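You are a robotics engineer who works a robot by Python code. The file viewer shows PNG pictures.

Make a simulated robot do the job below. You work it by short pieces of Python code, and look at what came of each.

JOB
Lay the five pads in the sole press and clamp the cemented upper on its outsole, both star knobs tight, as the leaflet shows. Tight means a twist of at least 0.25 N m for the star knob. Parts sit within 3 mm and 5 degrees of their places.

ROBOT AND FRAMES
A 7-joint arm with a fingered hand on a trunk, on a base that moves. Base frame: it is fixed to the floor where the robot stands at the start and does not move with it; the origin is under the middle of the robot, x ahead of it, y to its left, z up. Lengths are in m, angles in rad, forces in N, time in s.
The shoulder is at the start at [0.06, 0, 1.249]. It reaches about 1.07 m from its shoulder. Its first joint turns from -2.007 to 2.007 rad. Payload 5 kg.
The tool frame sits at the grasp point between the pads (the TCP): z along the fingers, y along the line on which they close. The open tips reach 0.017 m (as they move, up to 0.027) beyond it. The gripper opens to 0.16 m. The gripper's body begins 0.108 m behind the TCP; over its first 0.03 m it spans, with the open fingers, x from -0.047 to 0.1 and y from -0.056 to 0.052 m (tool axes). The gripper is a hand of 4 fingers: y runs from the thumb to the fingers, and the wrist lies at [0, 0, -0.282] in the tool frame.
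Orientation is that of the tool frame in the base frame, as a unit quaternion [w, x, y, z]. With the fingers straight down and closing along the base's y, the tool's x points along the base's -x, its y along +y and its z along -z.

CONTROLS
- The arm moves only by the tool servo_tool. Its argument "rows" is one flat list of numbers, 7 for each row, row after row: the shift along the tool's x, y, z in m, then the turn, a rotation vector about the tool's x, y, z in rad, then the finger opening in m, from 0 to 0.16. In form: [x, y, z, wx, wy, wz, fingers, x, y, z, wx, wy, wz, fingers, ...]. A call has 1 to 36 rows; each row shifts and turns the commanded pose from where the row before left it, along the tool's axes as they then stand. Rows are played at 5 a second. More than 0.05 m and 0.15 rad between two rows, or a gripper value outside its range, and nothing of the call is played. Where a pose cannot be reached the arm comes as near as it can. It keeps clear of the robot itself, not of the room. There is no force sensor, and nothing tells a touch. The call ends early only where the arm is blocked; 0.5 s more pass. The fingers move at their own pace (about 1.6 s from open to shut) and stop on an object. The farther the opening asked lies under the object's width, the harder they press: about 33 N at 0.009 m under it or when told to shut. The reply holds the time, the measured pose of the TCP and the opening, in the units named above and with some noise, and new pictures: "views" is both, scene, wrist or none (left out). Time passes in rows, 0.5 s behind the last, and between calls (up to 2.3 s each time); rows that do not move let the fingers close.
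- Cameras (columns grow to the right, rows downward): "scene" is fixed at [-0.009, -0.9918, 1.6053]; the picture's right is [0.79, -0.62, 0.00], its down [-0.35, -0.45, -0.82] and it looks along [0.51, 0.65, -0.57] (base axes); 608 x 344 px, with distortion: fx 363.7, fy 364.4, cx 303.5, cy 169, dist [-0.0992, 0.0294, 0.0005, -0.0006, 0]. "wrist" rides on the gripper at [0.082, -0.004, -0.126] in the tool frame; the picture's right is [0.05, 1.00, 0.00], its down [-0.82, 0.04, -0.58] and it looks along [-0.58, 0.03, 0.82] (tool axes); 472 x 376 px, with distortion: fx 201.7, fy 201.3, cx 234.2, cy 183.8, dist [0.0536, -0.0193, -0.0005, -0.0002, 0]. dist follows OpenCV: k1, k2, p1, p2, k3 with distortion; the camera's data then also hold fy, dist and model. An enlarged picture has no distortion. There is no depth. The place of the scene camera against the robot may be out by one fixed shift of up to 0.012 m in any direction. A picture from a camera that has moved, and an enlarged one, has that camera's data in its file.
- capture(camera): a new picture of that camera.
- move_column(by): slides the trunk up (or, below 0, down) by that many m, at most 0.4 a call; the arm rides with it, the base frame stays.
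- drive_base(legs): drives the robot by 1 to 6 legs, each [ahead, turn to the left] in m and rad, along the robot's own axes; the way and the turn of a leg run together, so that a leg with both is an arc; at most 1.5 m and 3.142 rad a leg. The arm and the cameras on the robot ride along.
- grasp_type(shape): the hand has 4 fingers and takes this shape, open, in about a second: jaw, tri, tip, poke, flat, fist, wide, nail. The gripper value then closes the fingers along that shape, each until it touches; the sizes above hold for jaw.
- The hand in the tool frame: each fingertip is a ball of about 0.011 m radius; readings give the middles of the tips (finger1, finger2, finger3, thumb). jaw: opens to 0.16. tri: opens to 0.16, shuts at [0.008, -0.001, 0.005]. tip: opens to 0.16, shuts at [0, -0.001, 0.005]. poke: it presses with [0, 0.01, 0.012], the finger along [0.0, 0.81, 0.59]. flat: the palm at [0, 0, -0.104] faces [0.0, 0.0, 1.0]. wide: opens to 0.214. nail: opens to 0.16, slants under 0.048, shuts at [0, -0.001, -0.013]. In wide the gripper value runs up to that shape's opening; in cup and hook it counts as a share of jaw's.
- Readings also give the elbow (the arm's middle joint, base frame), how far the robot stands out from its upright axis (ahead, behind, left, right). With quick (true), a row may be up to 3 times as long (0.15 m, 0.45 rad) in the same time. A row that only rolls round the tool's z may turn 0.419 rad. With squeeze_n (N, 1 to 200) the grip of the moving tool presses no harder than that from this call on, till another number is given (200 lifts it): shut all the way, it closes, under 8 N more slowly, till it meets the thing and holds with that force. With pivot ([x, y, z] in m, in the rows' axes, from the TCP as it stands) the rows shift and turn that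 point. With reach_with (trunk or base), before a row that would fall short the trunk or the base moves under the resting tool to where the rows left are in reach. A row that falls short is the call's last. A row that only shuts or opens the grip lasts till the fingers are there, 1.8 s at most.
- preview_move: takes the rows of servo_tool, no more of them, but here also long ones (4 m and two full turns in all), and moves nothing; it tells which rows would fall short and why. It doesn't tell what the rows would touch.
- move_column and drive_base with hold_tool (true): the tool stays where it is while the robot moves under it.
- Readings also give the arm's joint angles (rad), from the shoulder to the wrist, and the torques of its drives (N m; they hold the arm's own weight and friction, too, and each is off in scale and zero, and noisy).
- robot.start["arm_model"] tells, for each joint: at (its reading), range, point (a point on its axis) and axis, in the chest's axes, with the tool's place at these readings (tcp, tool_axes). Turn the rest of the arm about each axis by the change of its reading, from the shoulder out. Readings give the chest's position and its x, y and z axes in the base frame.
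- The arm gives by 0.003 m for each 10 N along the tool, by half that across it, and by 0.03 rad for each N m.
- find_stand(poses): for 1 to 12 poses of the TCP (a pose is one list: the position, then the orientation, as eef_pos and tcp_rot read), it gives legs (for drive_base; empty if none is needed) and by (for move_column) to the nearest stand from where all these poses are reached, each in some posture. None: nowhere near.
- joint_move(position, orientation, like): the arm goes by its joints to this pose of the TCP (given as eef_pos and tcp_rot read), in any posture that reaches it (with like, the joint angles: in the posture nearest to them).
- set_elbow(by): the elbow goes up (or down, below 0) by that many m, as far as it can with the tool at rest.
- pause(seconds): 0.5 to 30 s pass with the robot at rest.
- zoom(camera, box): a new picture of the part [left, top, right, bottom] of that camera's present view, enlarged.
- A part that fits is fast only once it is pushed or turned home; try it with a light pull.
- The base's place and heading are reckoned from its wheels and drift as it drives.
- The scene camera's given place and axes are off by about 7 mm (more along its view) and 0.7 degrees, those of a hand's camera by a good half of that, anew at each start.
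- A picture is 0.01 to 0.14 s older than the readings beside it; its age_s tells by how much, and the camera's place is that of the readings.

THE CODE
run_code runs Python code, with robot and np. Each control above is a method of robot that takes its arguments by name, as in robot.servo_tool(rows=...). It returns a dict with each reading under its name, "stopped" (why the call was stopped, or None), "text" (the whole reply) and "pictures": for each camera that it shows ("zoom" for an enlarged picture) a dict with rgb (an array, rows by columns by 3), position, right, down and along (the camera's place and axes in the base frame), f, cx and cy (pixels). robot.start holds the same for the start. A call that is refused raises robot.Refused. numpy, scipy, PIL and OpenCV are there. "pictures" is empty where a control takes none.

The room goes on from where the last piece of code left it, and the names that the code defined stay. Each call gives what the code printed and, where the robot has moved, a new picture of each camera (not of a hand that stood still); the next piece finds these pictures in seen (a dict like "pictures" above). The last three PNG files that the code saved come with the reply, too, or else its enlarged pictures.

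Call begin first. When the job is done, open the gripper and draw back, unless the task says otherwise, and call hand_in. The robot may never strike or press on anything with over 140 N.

Request:
begin()

```text
The code runs in /workdir/runs/start0.
time_s: 0.0
eef_pos: [-0.0227, -0.4644, 1.2944]
tcp_rot: [0.0, 0.0, 1.0, 0.0]
finger_gap: 0.1599
shape: jaw
fingertips: [[0.0304, 0.0896, 0.0069], [0.0002, 0.0903, 0.007], [-0.0306, 0.0897, 0.0071], [0.0003, -0.0921, 0.0037]]
joint angles: [1.112, 0.133, -0.702, 1.702, -0.386, 1.595, 2.409]
joint torques: [0.14, -14.32, -0.31, -12.17, -0.05, 0.07, 0.03]
elbow: [0.0742, -0.0842, 1.6301]
trunk travel left (down, up): [-0.858, 0.132]
robot x, y, heading: [0.0002, 0.0037, -0.001]
stands out: [0.302, 0.302, 0.345, 0.572]
chest position: [-0.0002, -0.0002, 1.2489]
chest axes: [[1.0, 0.0, 0.0], [0.0, 1.0, 0.0001], [0.0, -0.0001, 1.0]]
at 0 s; pictures: scene, wrist
```

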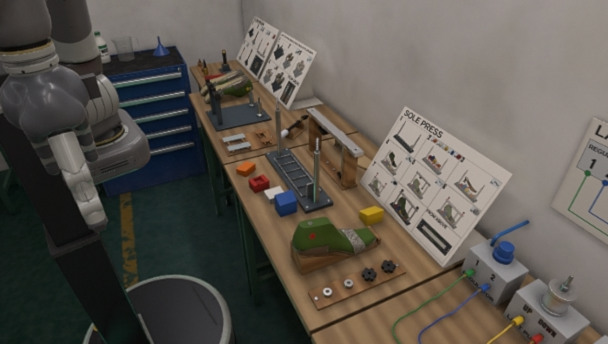

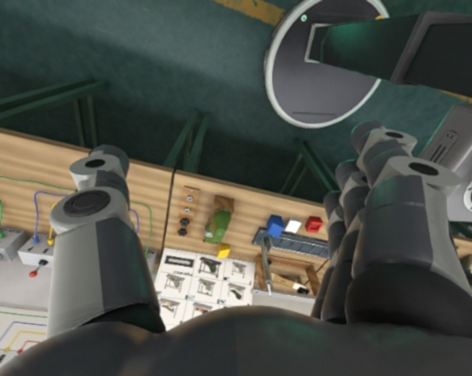

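```python
print(robot.start.keys())
print(robot.start['arm_model'])
from PIL import Image
def save(p,name): Image.fromarray(p['rgb']).save(name)
r=robot.zoom(camera='scene',box=[355,95,520,275]); save(r['pictures']['zoom'],'a.png')
print({k:v for k,v in r['pictures']['zoom'].items() if k!='rgb'}, r['pictures']['zoom']['rgb'].shape)
r=robot.zoom(camera='scene',box=[220,90,390,230]); save(r['pictures']['zoom'],'b.png')
r=robot.zoom(camera='scene',box=[275,195,425,320]); save(r['pictures']['zoom'],'c.png')
```

```text
dict_keys(['stopped', 'text', 'time_s', 'eef_pos', 'tcp_rot', 'finger_gap', 'shape', 'fingertips', 'joint angles', 'joint torques', 'elbow', 'trunk travel left (down, up)', 'robot x, y, heading', 'stands out', 'chest position', 'chest axes', 'pictures', 'arm_model'])
{'at': [1.11247, 0.13352, -0.70162, 1.70239, -0.38554, 1.59506, 2.40908], 'range': [[-1.95477, 1.95477], [-0.31416, 2.70526], [-2.56563, 2.56563], [0.03491, 2.56563], [-2.86234, 2.86234], [-2.86234, 2.86234], [-3.00197, 3.00197]], 'point': [[0.06, 0.0001, -0.0999], [0.06, 0.0001, 0.0001], [0.0668, -0.0138, 0.1151], [0.0732, -0.0842, 0.3795], [0.0428, -0.2122, 0.3888], [-0.0239, -0.4636, 0.3271], [-0.024, -0.4637, 0.2571]], 'axis': [[0.0, -0.0001, -1.0], [0.8968, 0.4424, 0.0], [0.0589, -0.1193, 0.9911], [0.968, -0.2358, -0.0859], [-0.2496, -0.9404, -0.2308], [0.6432, -0.5798, -0.5], [-0.0007, -0.001, -1.0]], 'slides': [False, False, False, False, False, False, False], 'tcp': [-0.0241, -0.4639, 0.0453], 'tool_axes': [[-1.0, 0.0003, 0.0007], [0.0003, 1.0, -0.001], [-0.0007, -0.001, -1.0]]}
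{'position': array([-0.009 , -0.9918,  1.6053]), 'right': array([ 0.7859, -0.6184,  0.    ]), 'down': array([-0.3529, -0.4485, -0.8212]), 'along': array([ 0.5078,  0.6454, -0.5706]), 'f': 672.0, 'cx': 47.6, 'cy': 141.9, 'age_s': 0.015} (346, 608, 3)
at 0 s; pictures: a.png, b.png, c.png
```

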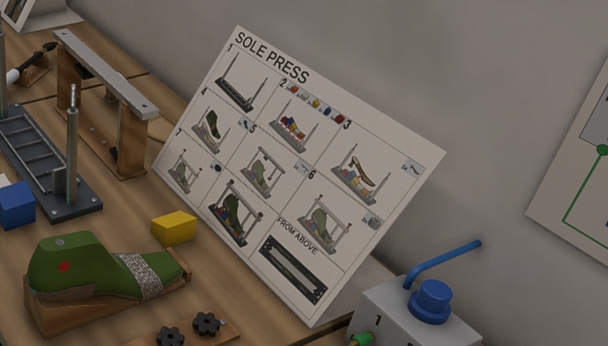

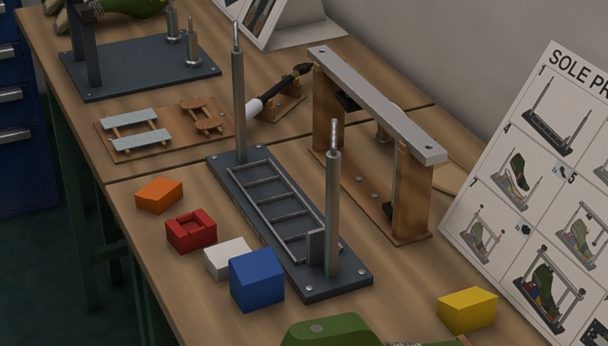

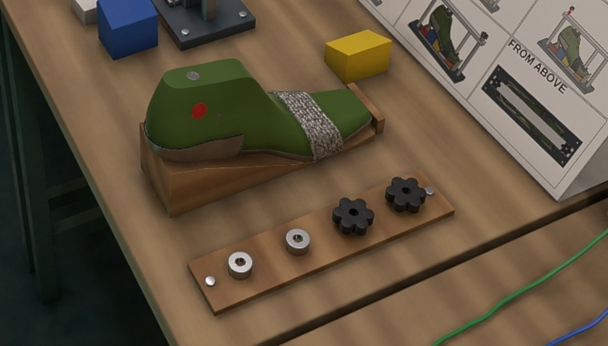

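```python
def zoom(cam,box,name=None):
    r=robot.zoom(camera=cam,box=box); p=r['pictures']['zoom']
    if name: save(p,name)
    return p
zoom('scene',[390,105,490,165],'a.png')
zoom('scene',[410,135,510,200],'b.png')
zoom('scene',[355,160,455,225],'c.png')
```

```text
at 0 s; pictures: a.png, b.png, c.png
```

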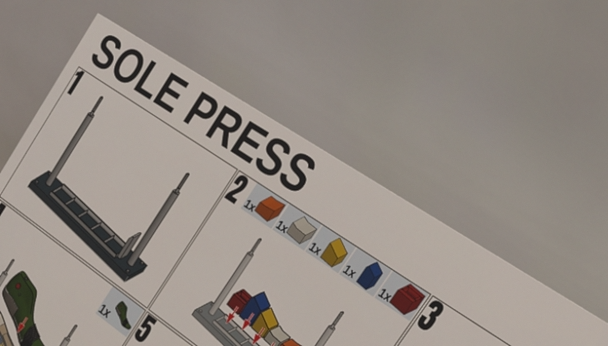

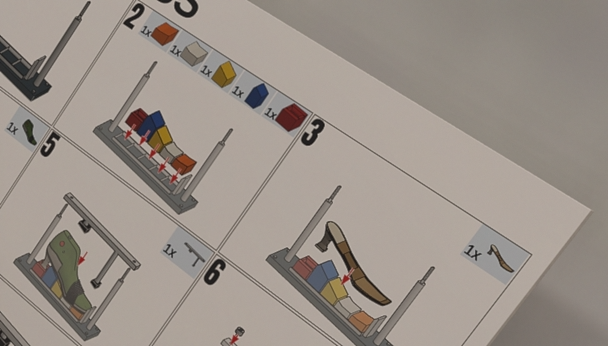

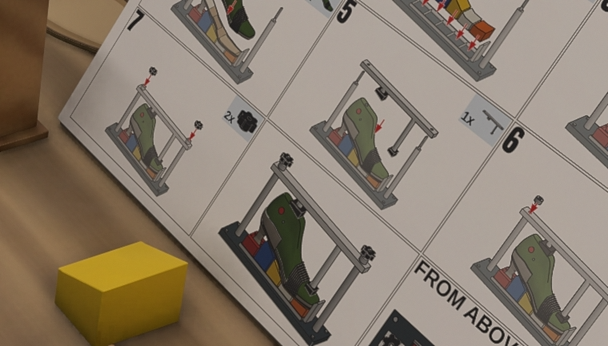

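```python
import cv2
def ray(p,u,v):
    if 'dist' in p and p.get('dist') is not None:
        K=np.array([[p['f'],0,p['cx']],[0,p.get('fy',p['f']),p['cy']],[0,0,1.]])
        x,y=cv2.undistortPoints(np.array([[[u,v]]],float),K,np.array(p['dist'],float))[0,0]
    else:
        x,y=(u-p['cx'])/p['f'],(v-p['cy'])/p['f']
    d=np.array(p['along'])+x*np.array(p['right'])+y*np.array(p['down'])
    return d/np.linalg.norm(d)
def hit(p,u,v,z):
    d=ray(p,u,v); o=np.array(p['position']); return o+d*(z-o[2])/d[2]
def proj(p,P):
    P=np.atleast_2d(np.array(P,float))-p['position']
    c=np.stack([P@p['right'],P@p['down'],P@p['along']],1)
    if 'dist' in p and p.get('dist') is not None:
        K=np.array([[p['f'],0,p['cx']],[0,p.get('fy',p['f']),p['cy']],[0,0,1.]])
        return cv2.projectPoints(c,np.zeros(3),np.zeros(3),K,np.array(p['dist'],float))[0][:,0]
    return np.stack([p['cx']+p['f']*c[:,0]/c[:,2],p['cy']+p['f']*c[:,1]/c[:,2]],1)
S0=robot.start['pictures']['scene']; W0=robot.start['pictures']['wrist']
print({k:v for k,v in S0.items() if k!='rgb'})
print({k:v for k,v in W0.items() if k!='rgb'})
tiles=[]
for y0 in [100,140,180,215]:
    for x0 in [355,415]:
        tiles.append(zoom('scene',[x0,y0,x0+100,y0+56]))
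print([t['f'] for t in tiles])
# leaflet corners in full scene
cs=[(405,105.5),(513,174),(443,267),(360,181)]
def und(u,v):
    d=ray(S0,u,v); return [d@S0['right']/(d@S0['along']), d@S0['down']/(d@S0['along'])]
src=np.array([und(*c) for c in cs],np.float32)
Wd,Hd=1500,1300
dst=np.array([[30,30],[Wd-30,30],[Wd-30,Hd-30],[30,Hd-30]],np.float32)
H=cv2.getPerspectiveTransform(src,dst)
acc=np.zeros((Hd,Wd,3));w=np.zeros((Hd,Wd,1))
for t in tiles:
    Ki=np.linalg.inv(np.array([[t['f'],0,t['cx']],[0,t['f'],t['cy']],[0,0,1]]))
    M=H@Ki
    acc+=cv2.warpPerspective(t['rgb'].astype(np.float32),M,(Wd,Hd),flags=cv2.INTER_LINEAR)
    w+=cv2.warpPerspective(np.ones(t['rgb'].shape[:2],np.float32),M,(Wd,Hd))[...,None]
im=np.clip(acc/np.maximum(w,1e-3)*1.5,0,255).astype(np.uint8)
Image.fromarray(im).save('leaf.png')
```

```text
{'position': array([-0.009 , -0.9918,  1.6053]), 'right': array([ 0.7859, -0.6184,  0.    ]), 'down': array([-0.3529, -0.4485, -0.8212]), 'along': array([ 0.5078,  0.6454, -0.5706]), 'f': 363.7, 'cx': 303.5, 'cy': 169.0, 'fy': 364.4, 'dist': array([-0.0992,  0.0294,  0.0005, -0.0006,  0.    ]), 'model': 'radial', 'age_s': 0.015}
{'position': array([-0.1063, -0.4677,  1.4217]), 'right': array([-0.0498,  0.9988, -0.002 ]), 'down': array([0.8161, 0.0419, 0.5764]), 'along': array([ 0.5758,  0.0271, -0.8172]), 'f': 201.7, 'cx': 234.2, 'cy': 183.8, 'fy': 201.3, 'dist': array([ 0.0536, -0.0193, -0.0005, -0.0002,  0.    ]), 'model': 'radial', 'age_s': 0.027}
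[2142.6, 2068.8, 2153.5, 2080.7, 2144.4, 2070.5, 2133.5, 2057.0]
at 0 s; pictures: leaf.png
```

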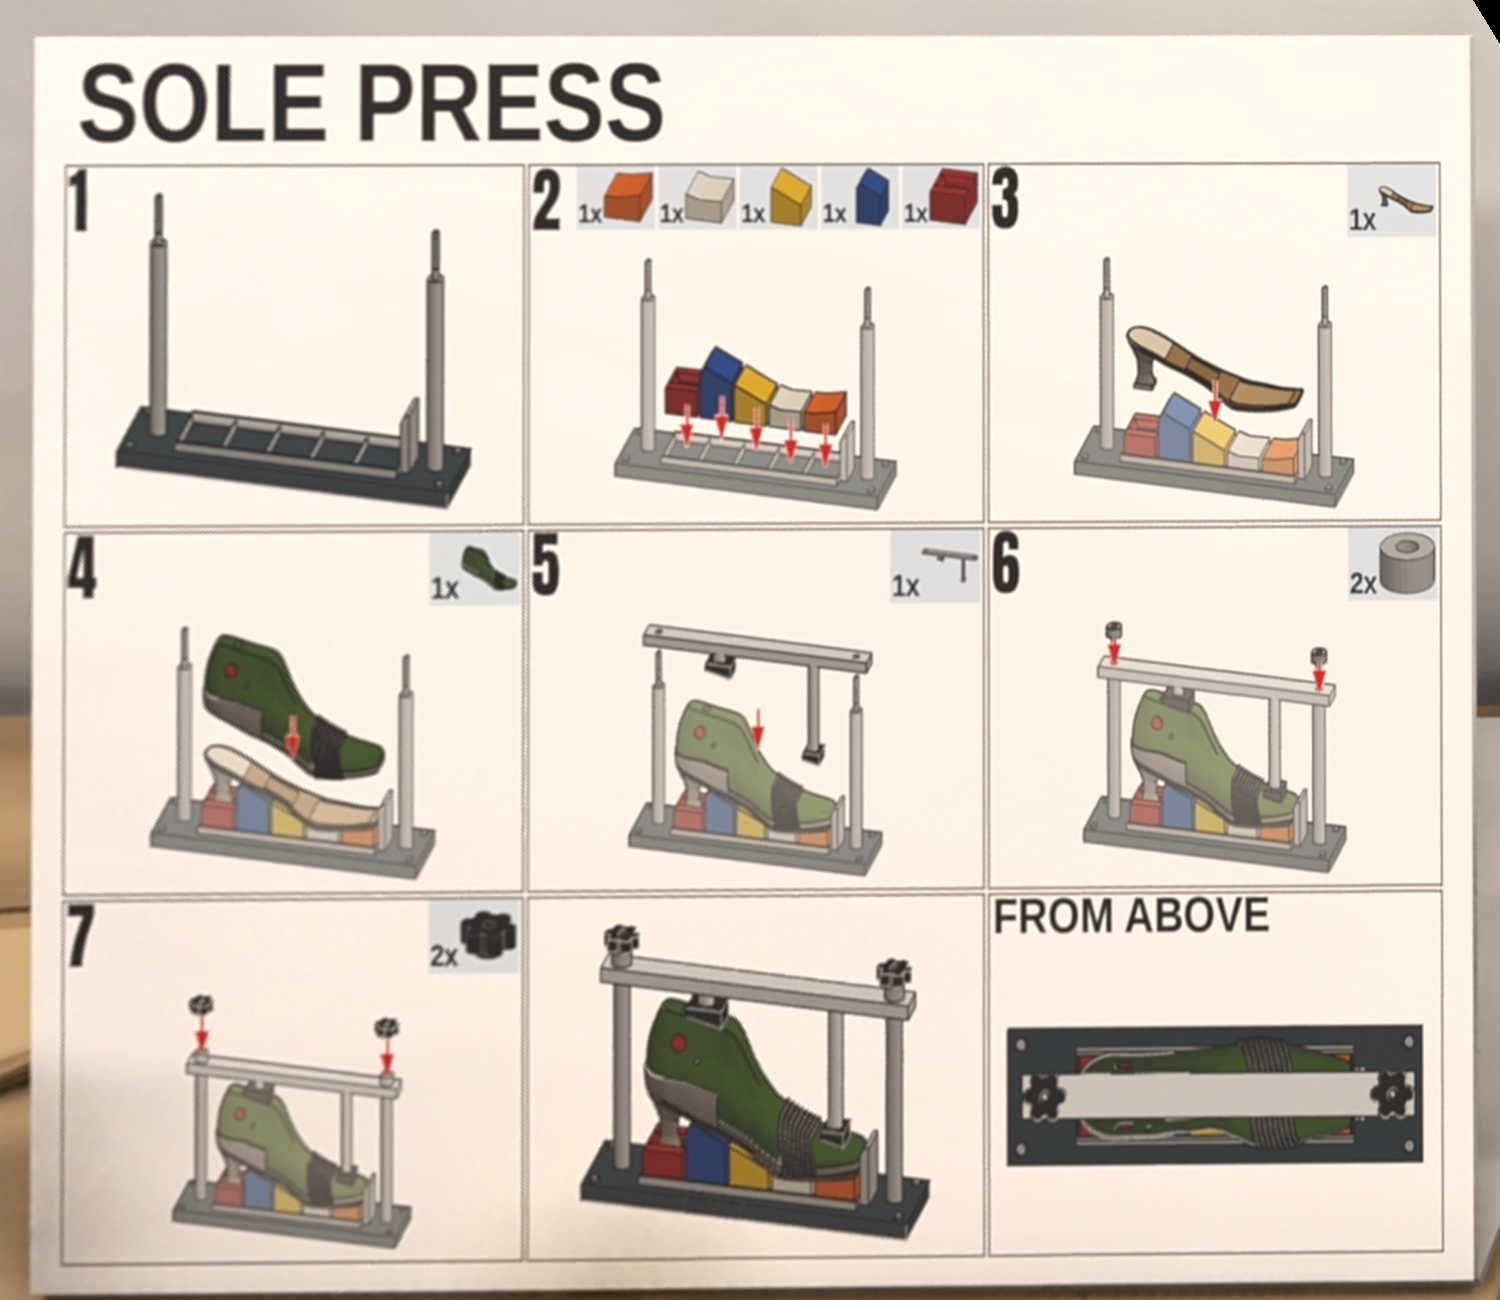

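```python
Image.fromarray(im[160:530,520:1450]).resize((1860,740),Image.LANCZOS).save('a.png')
def zsave(cam,box,name,gain=1.0,scale=2):
    p=zoom(cam,box)
    a=np.clip(p['rgb'].astype(float)*gain,0,255).astype(np.uint8)
    Image.fromarray(a).resize((a.shape[1]*scale,a.shape[0]*scale),Image.LANCZOS).save(name)
    return p
z1=zsave('scene',[230,155,330,220],'b.png',1.5)
z2=zsave('scene',[290,100,390,195],'c.png',1.5)
```

```text
at 0 s; pictures: a.png, b.png, c.png
```

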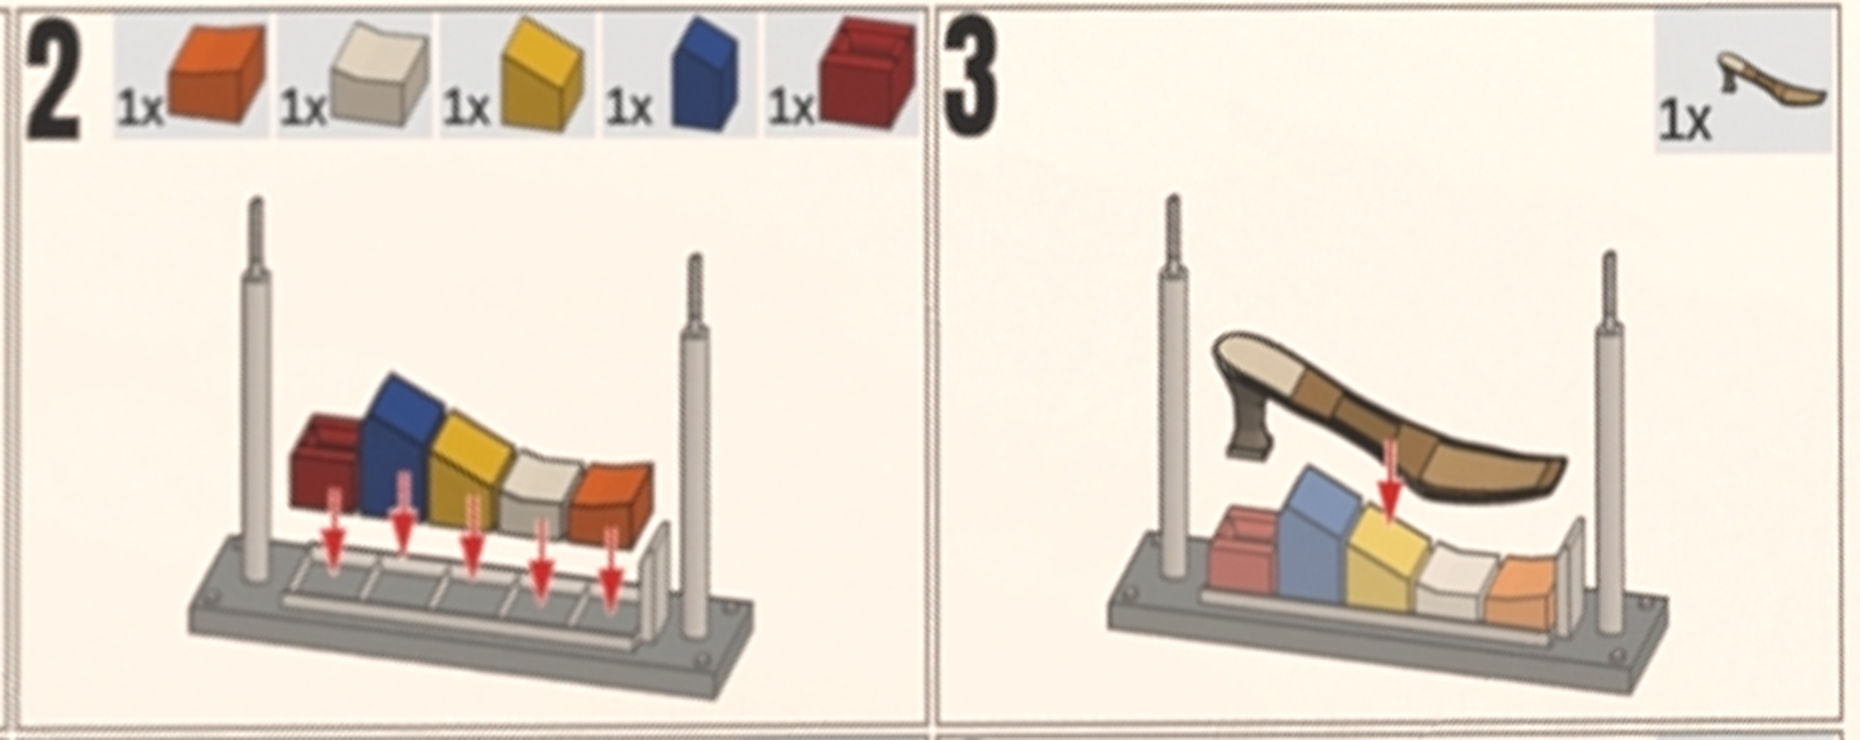

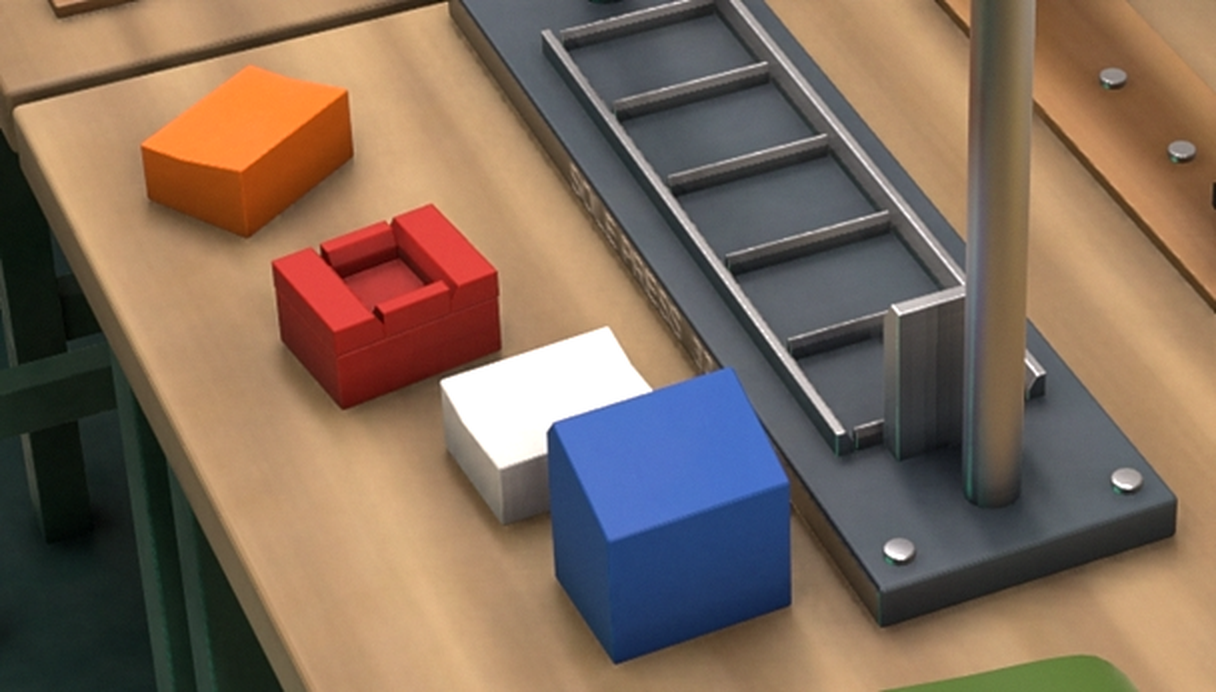

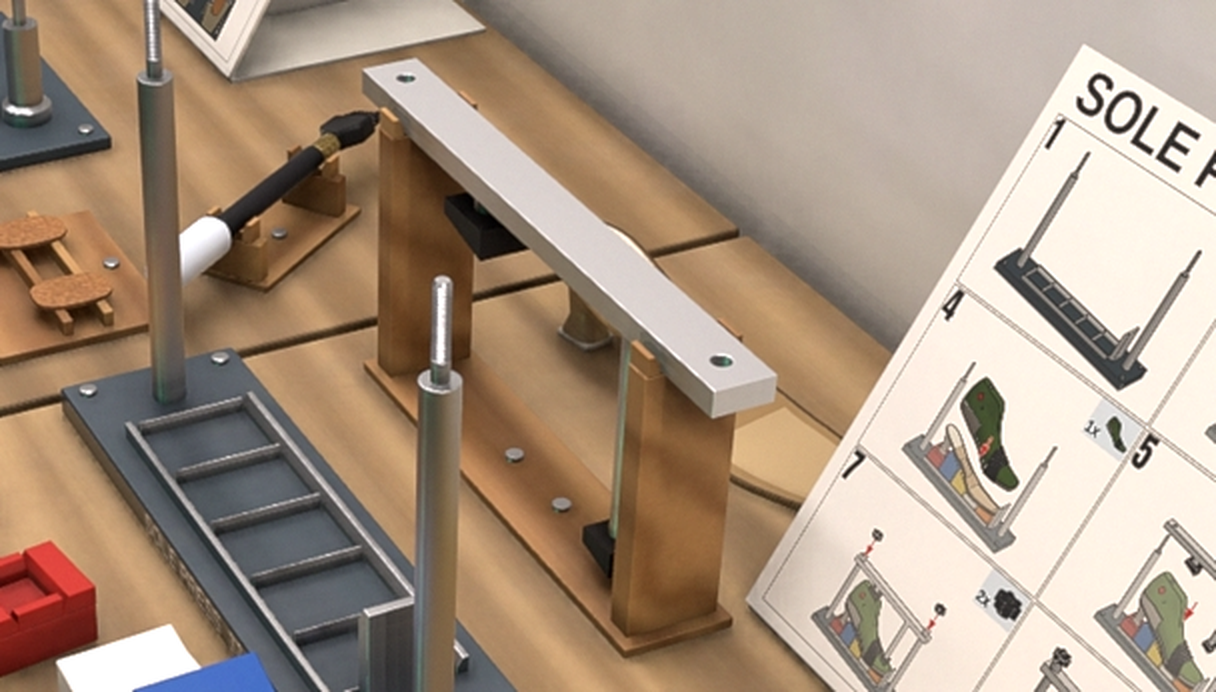

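```python
w1=zsave('wrist',[240,200,340,280],'a.png',1.0)
w2=zsave('wrist',[160,165,260,265],'b.png',1.0)
z3=zsave('scene',[285,200,415,315],'c.png',1.5)
print(w1['rgb'].shape,w1['f'])
```

```text
(376, 472, 3) 956.7
at 0 s; pictures: a.png, b.png, c.png
```

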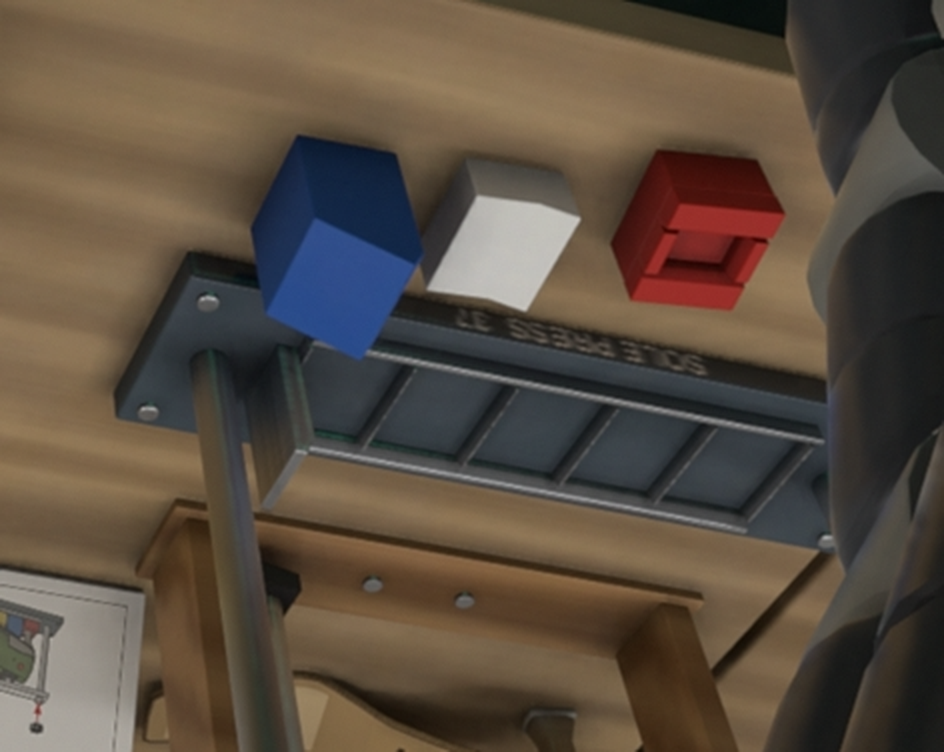

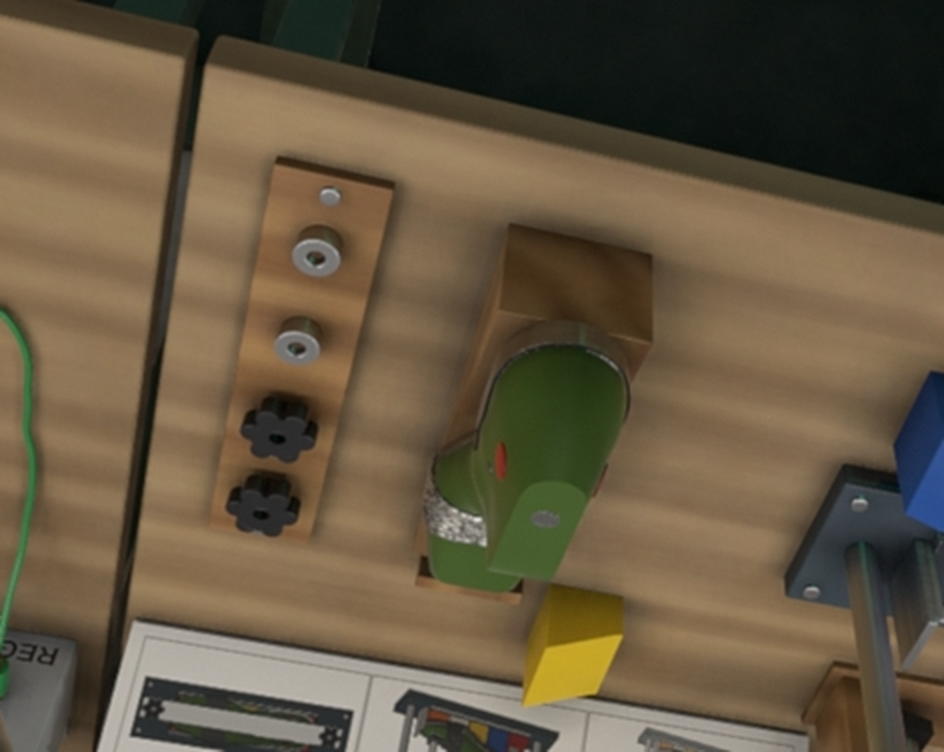

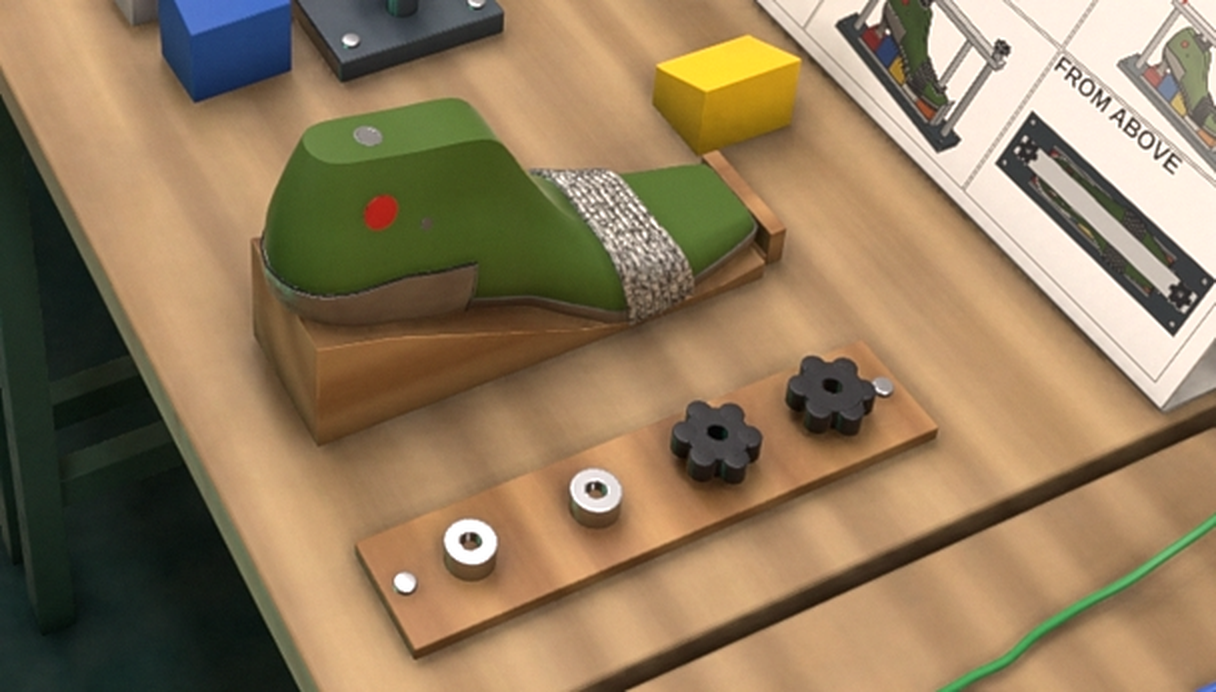

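```python
np.set_printoptions(precision=4,suppress=True,linewidth=160)
def tri(obs):
    A=np.zeros((3,3));b=np.zeros(3)
    for p,u,v in obs:
        d=ray(p,u,v);M=np.eye(3)-np.outer(d,d);A+=M;b+=M@p['position']
    X=np.linalg.solve(A,b)
    e=[np.linalg.norm(np.cross(X-p['position'],ray(p,u,v))) for p,u,v in obs]
    return X,np.array(e)
def h(p,u,v,s=2): return (p,(u+0.5)/s-0.5,(v+0.5)/s-0.5)
print('screw near-front',tri([h(z1,899,550),h(w1,208,302)]))
print('screw near-back',tri([h(z1,1126,480),h(w1,148,412)]))
print('screw far-back',tri([h(z2,220,358),h(w1,826,541)]))
print('stand screw',tri([h(z2,560,504),h(w1,372,584)]))
print('stand screw',tri([h(z2,514,455),h(w1,464,600)]))
print('spacer1',tri([h(z3,470,541),h(w2,316,257)]))
print('spacer2',tri([h(z3,595,489),h(w2,297,347)]))
print('knob1',tri([h(z3,717,432),h(w2,277,438)]))
print('knob2',tri([h(z3,831,386),h(w2,262,514)]))
print('last top',tri([h(z3,368,136),h(w2,544,518)]))
print('wedge corner',tri([h(z3,320,442),h(w2,511,225)]))
print('blue corner',tri([h(z1,617,661),h(w1,299,136)]))
print('red corner',tri([h(z1,344,407),h(w1,658,151)]))
print('yellow corner',tri([h(z3,700,152),h(w2,553,587)]))
```

```text
screw near-front (array([ 0.5304, -0.3232,  0.8595]), array([0.0048, 0.0048]))
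screw near-back (array([ 0.6031, -0.3416,  0.861 ]), array([0.0046, 0.0046]))
screw far-back (array([ 0.6869, -0.0003,  0.856 ]), array([0.0035, 0.0035]))
stand screw (array([ 0.7426, -0.2121,  0.8508]), array([0.0043, 0.0043]))
stand screw (array([ 0.756 , -0.1623,  0.8489]), array([0.004, 0.004]))
spacer1 (array([ 0.3662, -0.6032,  0.8675]), array([0.0066, 0.0066]))
spacer2 (array([ 0.4236, -0.6168,  0.8684]), array([0.0065, 0.0065]))
knob1 (array([ 0.4814, -0.6308,  0.8745]), array([0.0062, 0.0062]))
knob2 (array([ 0.5389, -0.6442,  0.8746]), array([0.0057, 0.0057]))
last top (array([ 0.406 , -0.4883,  0.9847]), array([0.005, 0.005]))
wedge corner (array([ 0.3594, -0.5127,  0.846 ]), array([0.0066, 0.0066]))
blue corner (array([ 0.4492, -0.2932,  0.8398]), array([0.0051, 0.0051]))
red corner (array([ 0.4523, -0.1395,  0.8366]), array([0.0046, 0.0046]))
yellow corner (array([ 0.6241, -0.4895,  0.8475]), array([0.0051, 0.0051]))
at 0 s; pictures: none, as the robot has not moved
```

```python
from scipy.spatial.transform import Rotation as Rot
from scipy.optimize import least_squares
def hh(p,u,v,z,s=2): return hit(*h(p,u,v,s),z)
U=np.array([0.972,-0.234,0]);V=np.array([0.234,0.972,0])
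def uv(P): return np.array([P@U,P@V,P[2]])
for n,P in [('heel',hh(z2,585,345,0.842)),('sole fore',hh(z2,790,490,0.845)),('edge far',hh(z1,15,105,0.842)),('edge',hh(z3,310,685,0.842)),('postnear',hh(z1,992,490,0.858)),('postfar',hh(z2,168,393,0.858)),('orange',hh(z1,248,160,0.86)),('leaf L',hh(z2,750,603,0.842)),('leaf R',hh(z3,1163,408,0.842))]:
    print(n,P,uv(P))
# post top
for (p0,top) in [(hh(z1,992,490,0.858),h(z2,442,280))]:
    d=ray(*top);o=top[0]['position'];t=((p0-o)[:2]@d[:2])/(d[:2]@d[:2]);print('post top',o+t*d)
AM=robot.start['arm_model']
def fk_chest(q):
    T=np.eye(4);pts=[]
    for i in range(7):
        a=np.array(AM['axis'][i]);a=a/np.linalg.norm(a);p=np.array(AM['point'][i])
        pts.append(T[:3,:3]@p+T[:3,3])
        R=Rot.from_rotvec(a*(q[i]-AM['at'][i])).as_matrix()
        Ti=np.eye(4);Ti[:3,:3]=R;Ti[:3,3]=p-R@p
        T=T@Ti
    R0=np.array(AM['tool_axes']).T
    return T[:3,:3]@np.array(AM['tcp'])+T[:3,3],T[:3,:3]@R0,np.array(pts)
for q in [[0]*7,[0,0.6,0,1.4,0,1.2,0]]:
    print(fk_chest(q))
zsave('scene',[0,0,300,344],'a.png',1.8)
zsave('wrist',[130,0,472,220],'b.png',1.8)
```

```text
heel [ 0.8721 -0.091   0.842 ] [0.869  0.1156 0.842 ]
sole fore [ 0.8546 -0.2643  0.845 ] [ 0.8925 -0.0569  0.845 ]
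edge far [0.4531 0.077  0.842 ] [0.4224 0.1808 0.842 ]
edge [ 0.2919 -0.5969  0.842 ] [ 0.4234 -0.5119  0.842 ]
postnear [ 0.5762 -0.3128  0.858 ] [ 0.6332 -0.1692  0.858 ]
postfar [ 0.6467 -0.0092  0.858 ] [0.6308 0.1424 0.858 ]
orange [ 0.4882 -0.0265  0.86  ] [0.4808 0.0885 0.86  ]
leaf L [ 0.7727 -0.3168  0.842 ] [ 0.8252 -0.1271  0.842 ]
leaf R [ 0.6782 -0.7255  0.842 ] [ 0.829  -0.5465  0.842 ]
post top [ 0.5755 -0.3123  1.0895]
(array([0.0599, 0.0001, 1.0619]), array([[ 0.0002, -1.    ,  0.0001],
       [ 1.    ,  0.0002,  0.0001],
       [-0.0001,  0.0001,  1.    ]]), array([[ 0.06  ,  0.0001, -0.0999],
       [ 0.06  ,  0.0001,  0.0001],
       [ 0.06  ,  0.0001,  0.1161],
       [ 0.0995,  0.0002,  0.387 ],
       [ 0.06  ,  0.0001,  0.5128],
       [ 0.06  ,  0.0002,  0.7801],
       [ 0.0599,  0.0002,  0.8501]]))
(array([ 0.7241,  0.0778, -0.0986]), array([[ 0.4451,  0.8847,  0.1386],
       [ 0.8406, -0.4661,  0.276 ],
       [ 0.3088, -0.0064, -0.9511]]), array([[ 0.06  ,  0.0001, -0.0999],
       [ 0.06  ,  0.0001,  0.0001],
       [ 0.1256,  0.0001,  0.0958],
       [ 0.3111,  0.0002,  0.2971],
       [ 0.4419,  0.0001,  0.2807],
       [ 0.685 ,  0.0001,  0.1694],
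       [ 0.6947,  0.0194,  0.1028]]))
at 0 s; pictures: a.png, b.png
```

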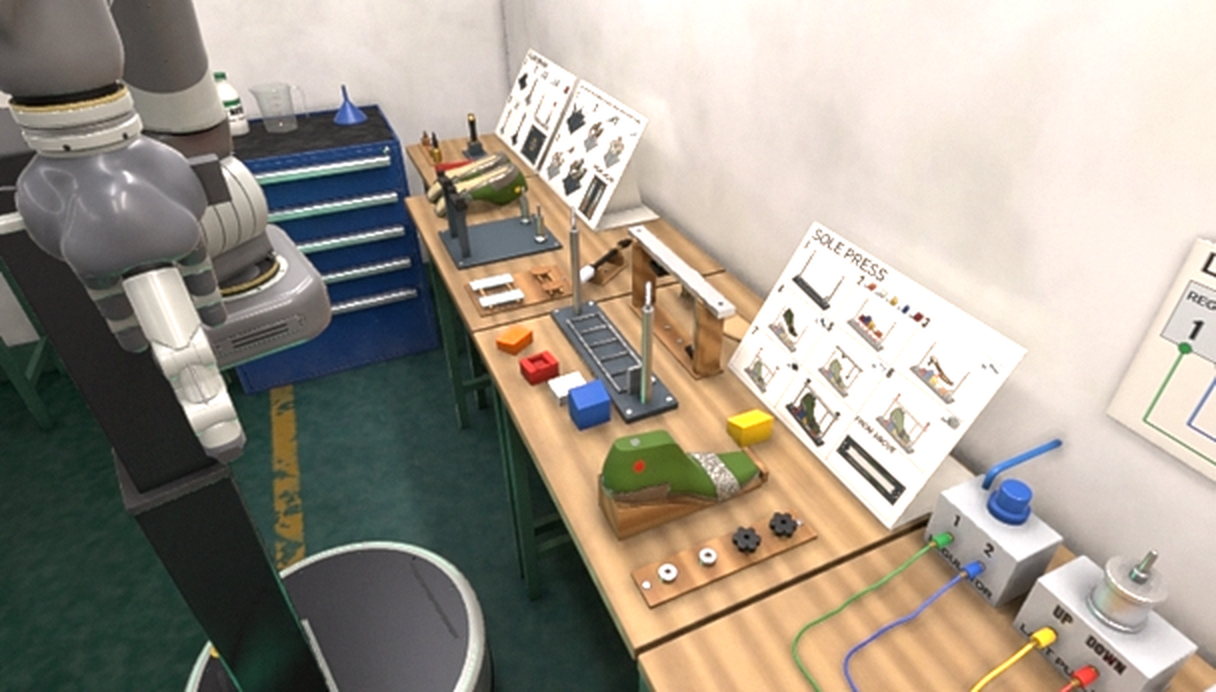

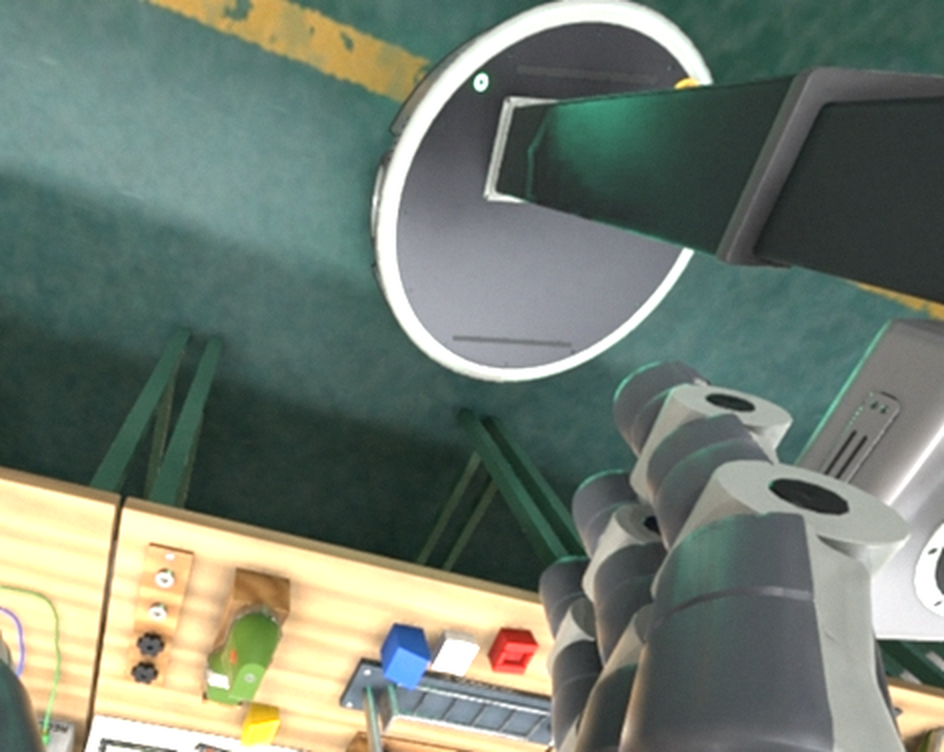

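```python
def q2R(q): return Rot.from_quat([q[1],q[2],q[3],q[0]]).as_matrix()
def R2q(R):
    x,y,z,w=Rot.from_matrix(R).as_quat(); return [w,x,y,z]
ST={'r':robot.start,'p':np.array(robot.start['eef_pos']),'R':q2R(robot.start['tcp_rot']),'g':0.16}
def meas(r=None):
    r=r or ST['r']; return np.array(r['eef_pos']),q2R(r['tcp_rot'])
def show(r=None):
    r=r or ST['r']; p,R=meas(r)
    print('t',r['time_s'],'pos',p,'err mm',np.round((p-ST['p'])*1000,1),'rot err deg',np.round(np.degrees(Rot.from_matrix(R@ST['R'].T).as_rotvec()),2),'gap',r['finger_gap'],'stopped',r['stopped'])
    print('   q',r['joint angles'],'tq',r['joint torques'],'elbow',r['elbow'],'chest z',r['chest position'][2])
def mkrows(p0,R0,p1,R1,g,step=0.04,rstep=0.12,nmin=1):
    rv=Rot.from_matrix(R0.T@R1).as_rotvec()
    n=max(nmin,int(np.ceil(np.linalg.norm(p1-p0)/step-1e-9)),int(np.ceil(np.linalg.norm(rv)/rstep-1e-9)))
    rows=[];R=R0
    for i in range(n):
        rows.append(list(R.T@((p1-p0)/n))+list(rv/n)+[g]); R=R@Rot.from_rotvec(rv/n).as_matrix()
    return rows
def flat(rows): return [float(x) for r in rows for x in r]
def play(rows,**kw):
    for i in range(0,len(rows),36):
        ch=rows[i:i+36]
        r=robot.servo_tool(rows=flat(ch),**kw); ST['r']=r
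        for w in ch:
            ST['p']=ST['p']+ST['R']@np.array(w[:3]); ST['R']=ST['R']@Rot.from_rotvec(w[3:6]).as_matrix(); ST['g']=w[6]
        if r['stopped']:
            print('STOPPED',r['text']); ST['p'],ST['R']=meas(r); raise RuntimeError('stopped')
    return r
def go(p=None,R=None,g=None,step=0.04,rstep=0.12,quiet=False,**kw):
    p=ST['p'] if p is None else np.array(p,float); R=ST['R'] if R is None else R; g=ST['g'] if g is None else g
    r=play(mkrows(ST['p'],ST['R'],p,R,g,step,rstep),**kw)
    if not quiet: show()
    return r
def prev(wps):
    p,R=ST['p'],ST['R'];rows=[]
    for p1,R1 in wps:
        p1=np.array(p1,float)
        rows+=mkrows(p,R,p1,R1,ST['g'],0.2,0.5);p,R=p1,R1
    r=robot.preview_move(rows=flat(rows)); print(r['text']); return r
def Rz(d): return Rot.from_euler('z',d,degrees=True).as_matrix()
RD=np.diag([-1.,1,-1])
def Rdown(yaw,tilt=0,roll=0):
    # yaw: direction in which the camera looks (deg, base frame); tilt>0: fingers lean to point along that direction
    return Rz(yaw)@RD@Rot.from_euler('y',-tilt,degrees=True).as_matrix()@Rot.from_euler('x',roll,degrees=True).as_matrix()
print(Rdown(0,20))
prev([((0.3,-0.35,1.30),Rdown(0)),((0.42,-0.05,1.30),Rdown(0))])
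```

```text
[[-0.9397  0.      0.342 ]
 [ 0.      1.      0.    ]
 [-0.342   0.     -0.9397]]
every row is in reach
fingertips at the last pose, as now bent (base frame): [[0.389, 0.04, 1.292], [0.419, 0.04, 1.292], [0.449, 0.04, 1.292], [0.419, -0.142, 1.296]]
at 0 s; pictures: scene, wrist
```

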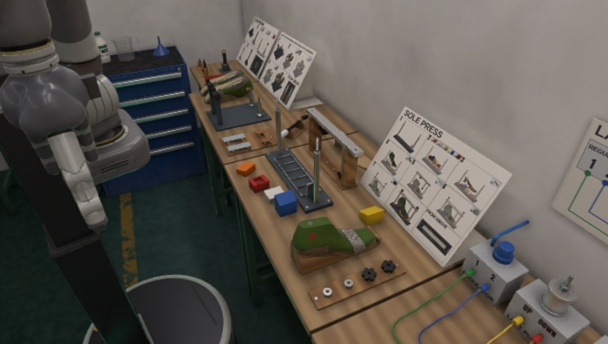

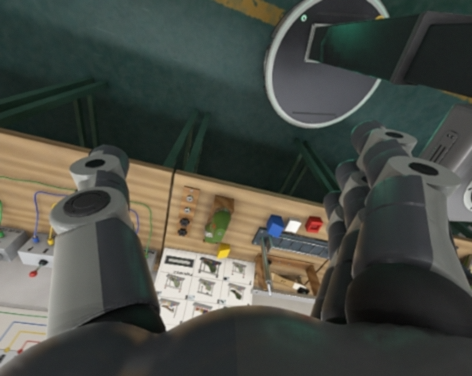

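```python
go((0.3,-0.35,1.30),Rdown(0))
r=go((0.42,-0.05,1.30),Rdown(0))
print(r['text'])
```

```text
t 4.2 pos [ 0.2999 -0.3507  1.2998] err mm [-0.1 -0.7 -0.2] rot err deg [-0.23  0.34 -0.11] gap 0.1599 stopped None
   q [-0.288, 0.806, -1.923, 1.827, 0.08, 2.0, 2.34] tq [0.34, -13.52, -9.58, -8.67, -0.03, 0.08, -0.13] elbow [0.3319, 0.039, 1.5251] chest z 1.249
t 6.5 pos [ 0.42   -0.0495  1.2995] err mm [ 0.   0.5 -0.5] rot err deg [-0.34  0.11  0.  ] gap 0.1599 stopped None
   q [-1.054, 1.138, -2.199, 1.988, -0.044, 2.421, 2.594] tq [-0.01, -16.48, -10.21, -6.44, -0.04, 0.26, -0.06] elbow [0.2598, 0.2805, 1.4329] chest z 1.2485
time_s: 6.5
eef_pos: [0.42, -0.0495, 1.2995]
tcp_rot: [-0.001, 0.0, 1.0, -0.003]
finger_gap: 0.1599
shape: jaw
fingertips: [[0.0299, 0.09, 0.0057], [-0.0002, 0.09, 0.0056], [-0.0297, 0.0899, 0.0065], [0.0003, -0.0921, 0.0037]]
joint angles: [-1.054, 1.138, -2.199, 1.988, -0.044, 2.421, 2.594]
joint torques: [-0.01, -16.48, -10.21, -6.44, -0.04, 0.26, -0.06]
elbow: [0.2598, 0.2805, 1.4329]
joints allow a turn about the tool's z of: [0.873, -6.283]
trunk travel left (down, up): [-0.858, 0.132]
robot x, y, heading: [0.0002, 0.0037, -0.001]
stands out: [0.486, 0.302, 0.353, 0.345]
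chest position: [-0.0001, -0.0001, 1.2485]
chest axes: [[1.0, 0.0, -0.0001], [0.0, 1.0, 0.0], [0.0001, 0.0, 1.0]]
at 6 s; pictures: scene, wrist
```

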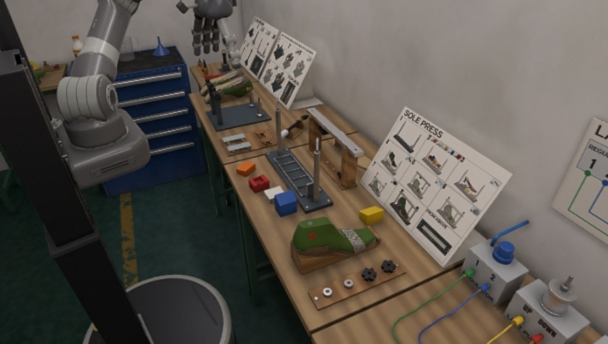

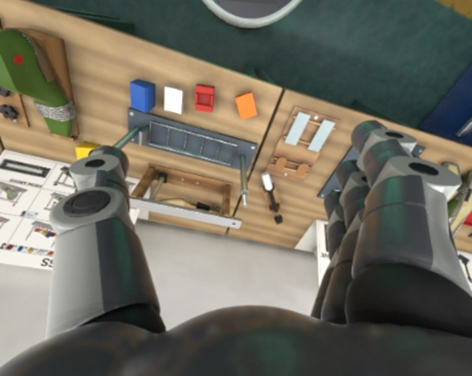

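```python
r=robot.drive_base(legs=[[0,-1.2],[0.15,0],[0,0.964]])
print(r['text']); ST['r']=r; ST['p'],ST['R']=meas(r)
```

```text
time_s: 13.4
eef_pos: [0.4527, -0.2889, 1.2997]
tcp_rot: [0.0, 0.116, 0.993, -0.001]
finger_gap: 0.1599
shape: jaw
fingertips: [[0.0299, 0.09, 0.0057], [-0.0002, 0.09, 0.0056], [-0.0297, 0.0899, 0.0065], [0.0003, -0.0921, 0.0037]]
joint angles: [-1.052, 1.134, -2.197, 1.988, -0.044, 2.423, 2.592]
joint torques: [0.49, -16.3, -10.27, -6.89, 0.03, 0.15, -0.06]
elbow: [0.3683, 0.0696, 1.4328]
trunk travel left (down, up): [-0.858, 0.132]
robot x, y, heading: [0.0528, -0.1446, -0.228]
stands out: [0.485, 0.302, 0.352, 0.345]
chest position: [0.0558, -0.1444, 1.2491]
chest axes: [[0.9734, -0.229, 0.0], [0.229, 0.9734, 0.0], [0.0, 0.0, 1.0]]
at 13 s; pictures: scene, wrist
```

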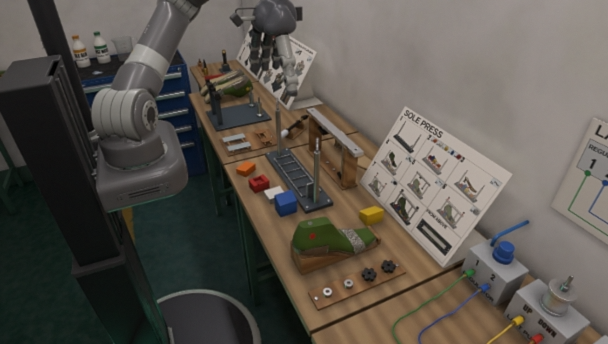

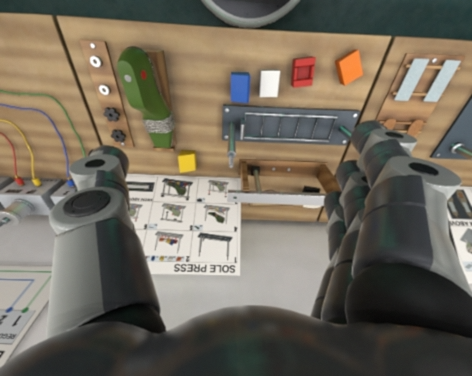

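```python
zsave('scene',[210,0,330,105],'a.png',1.8)
for i in range(5):
    r=robot.capture(camera='wrist')
    p=r['pictures']['wrist']
    print(r.get('eef_pos'),r.get('tcp_rot'),r.get('joint angles'),p['position'],p['along'],p['right'])
print(r['text'])
for i in range(4):
    r=robot.pause(seconds=0.5); print(r['eef_pos'],r['tcp_rot'],r['joint angles'],r['joint torques'],r['chest position'],r['chest axes'][0])
```

```text
None None None [ 0.3717 -0.2728  1.4246] [ 0.5675 -0.1046 -0.8167] [ 0.1792  0.9838 -0.0014]
None None None [ 0.3717 -0.2728  1.4246] [ 0.5675 -0.1046 -0.8167] [ 0.1792  0.9838 -0.0014]
None None None [ 0.3717 -0.2728  1.4246] [ 0.5675 -0.1046 -0.8167] [ 0.1792  0.9838 -0.0014]
None None None [ 0.3717 -0.2728  1.4246] [ 0.5675 -0.1046 -0.8167] [ 0.1792  0.9838 -0.0014]
None None None [ 0.3717 -0.2728  1.4246] [ 0.5675 -0.1046 -0.8167] [ 0.1792  0.9838 -0.0014]
taken
[0.4527, -0.2892, 1.2997] [0.0, 0.116, 0.993, -0.001] [-1.052, 1.134, -2.197, 1.988, -0.044, 2.423, 2.592] [-0.07, -16.06, -10.5, -6.89, -0.12, 0.14, -0.03] [0.0558, -0.1443, 1.2491] [0.9732, -0.2301, -0.0001]
[0.4527, -0.2892, 1.2997] [0.0, 0.116, 0.993, -0.001] [-1.052, 1.134, -2.197, 1.988, -0.044, 2.423, 2.592] [-0.23, -16.0, -10.49, -6.58, 0.01, 0.18, -0.03] [0.0558, -0.1443, 1.2491] [0.9731, -0.2302, -0.0001]
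[0.4527, -0.2892, 1.2997] [0.0, 0.116, 0.993, -0.001] [-1.052, 1.134, -2.197, 1.988, -0.044, 2.423, 2.592] [0.5, -15.95, -10.75, -7.15, -0.03, 0.13, 0.02] [0.0558, -0.1443, 1.2491] [0.9732, -0.2301, -0.0001]
[0.4527, -0.2892, 1.2997] [0.0, 0.116, 0.993, -0.001] [-1.052, 1.134, -2.197, 1.988, -0.044, 2.423, 2.592] [0.35, -16.18, -10.87, -6.77, 0.02, 0.1, 0.09] [0.0558, -0.1443, 1.2491] [0.9732, -0.2301, -0.0001]
at 15 s; pictures: scene, wrist, a.png
```

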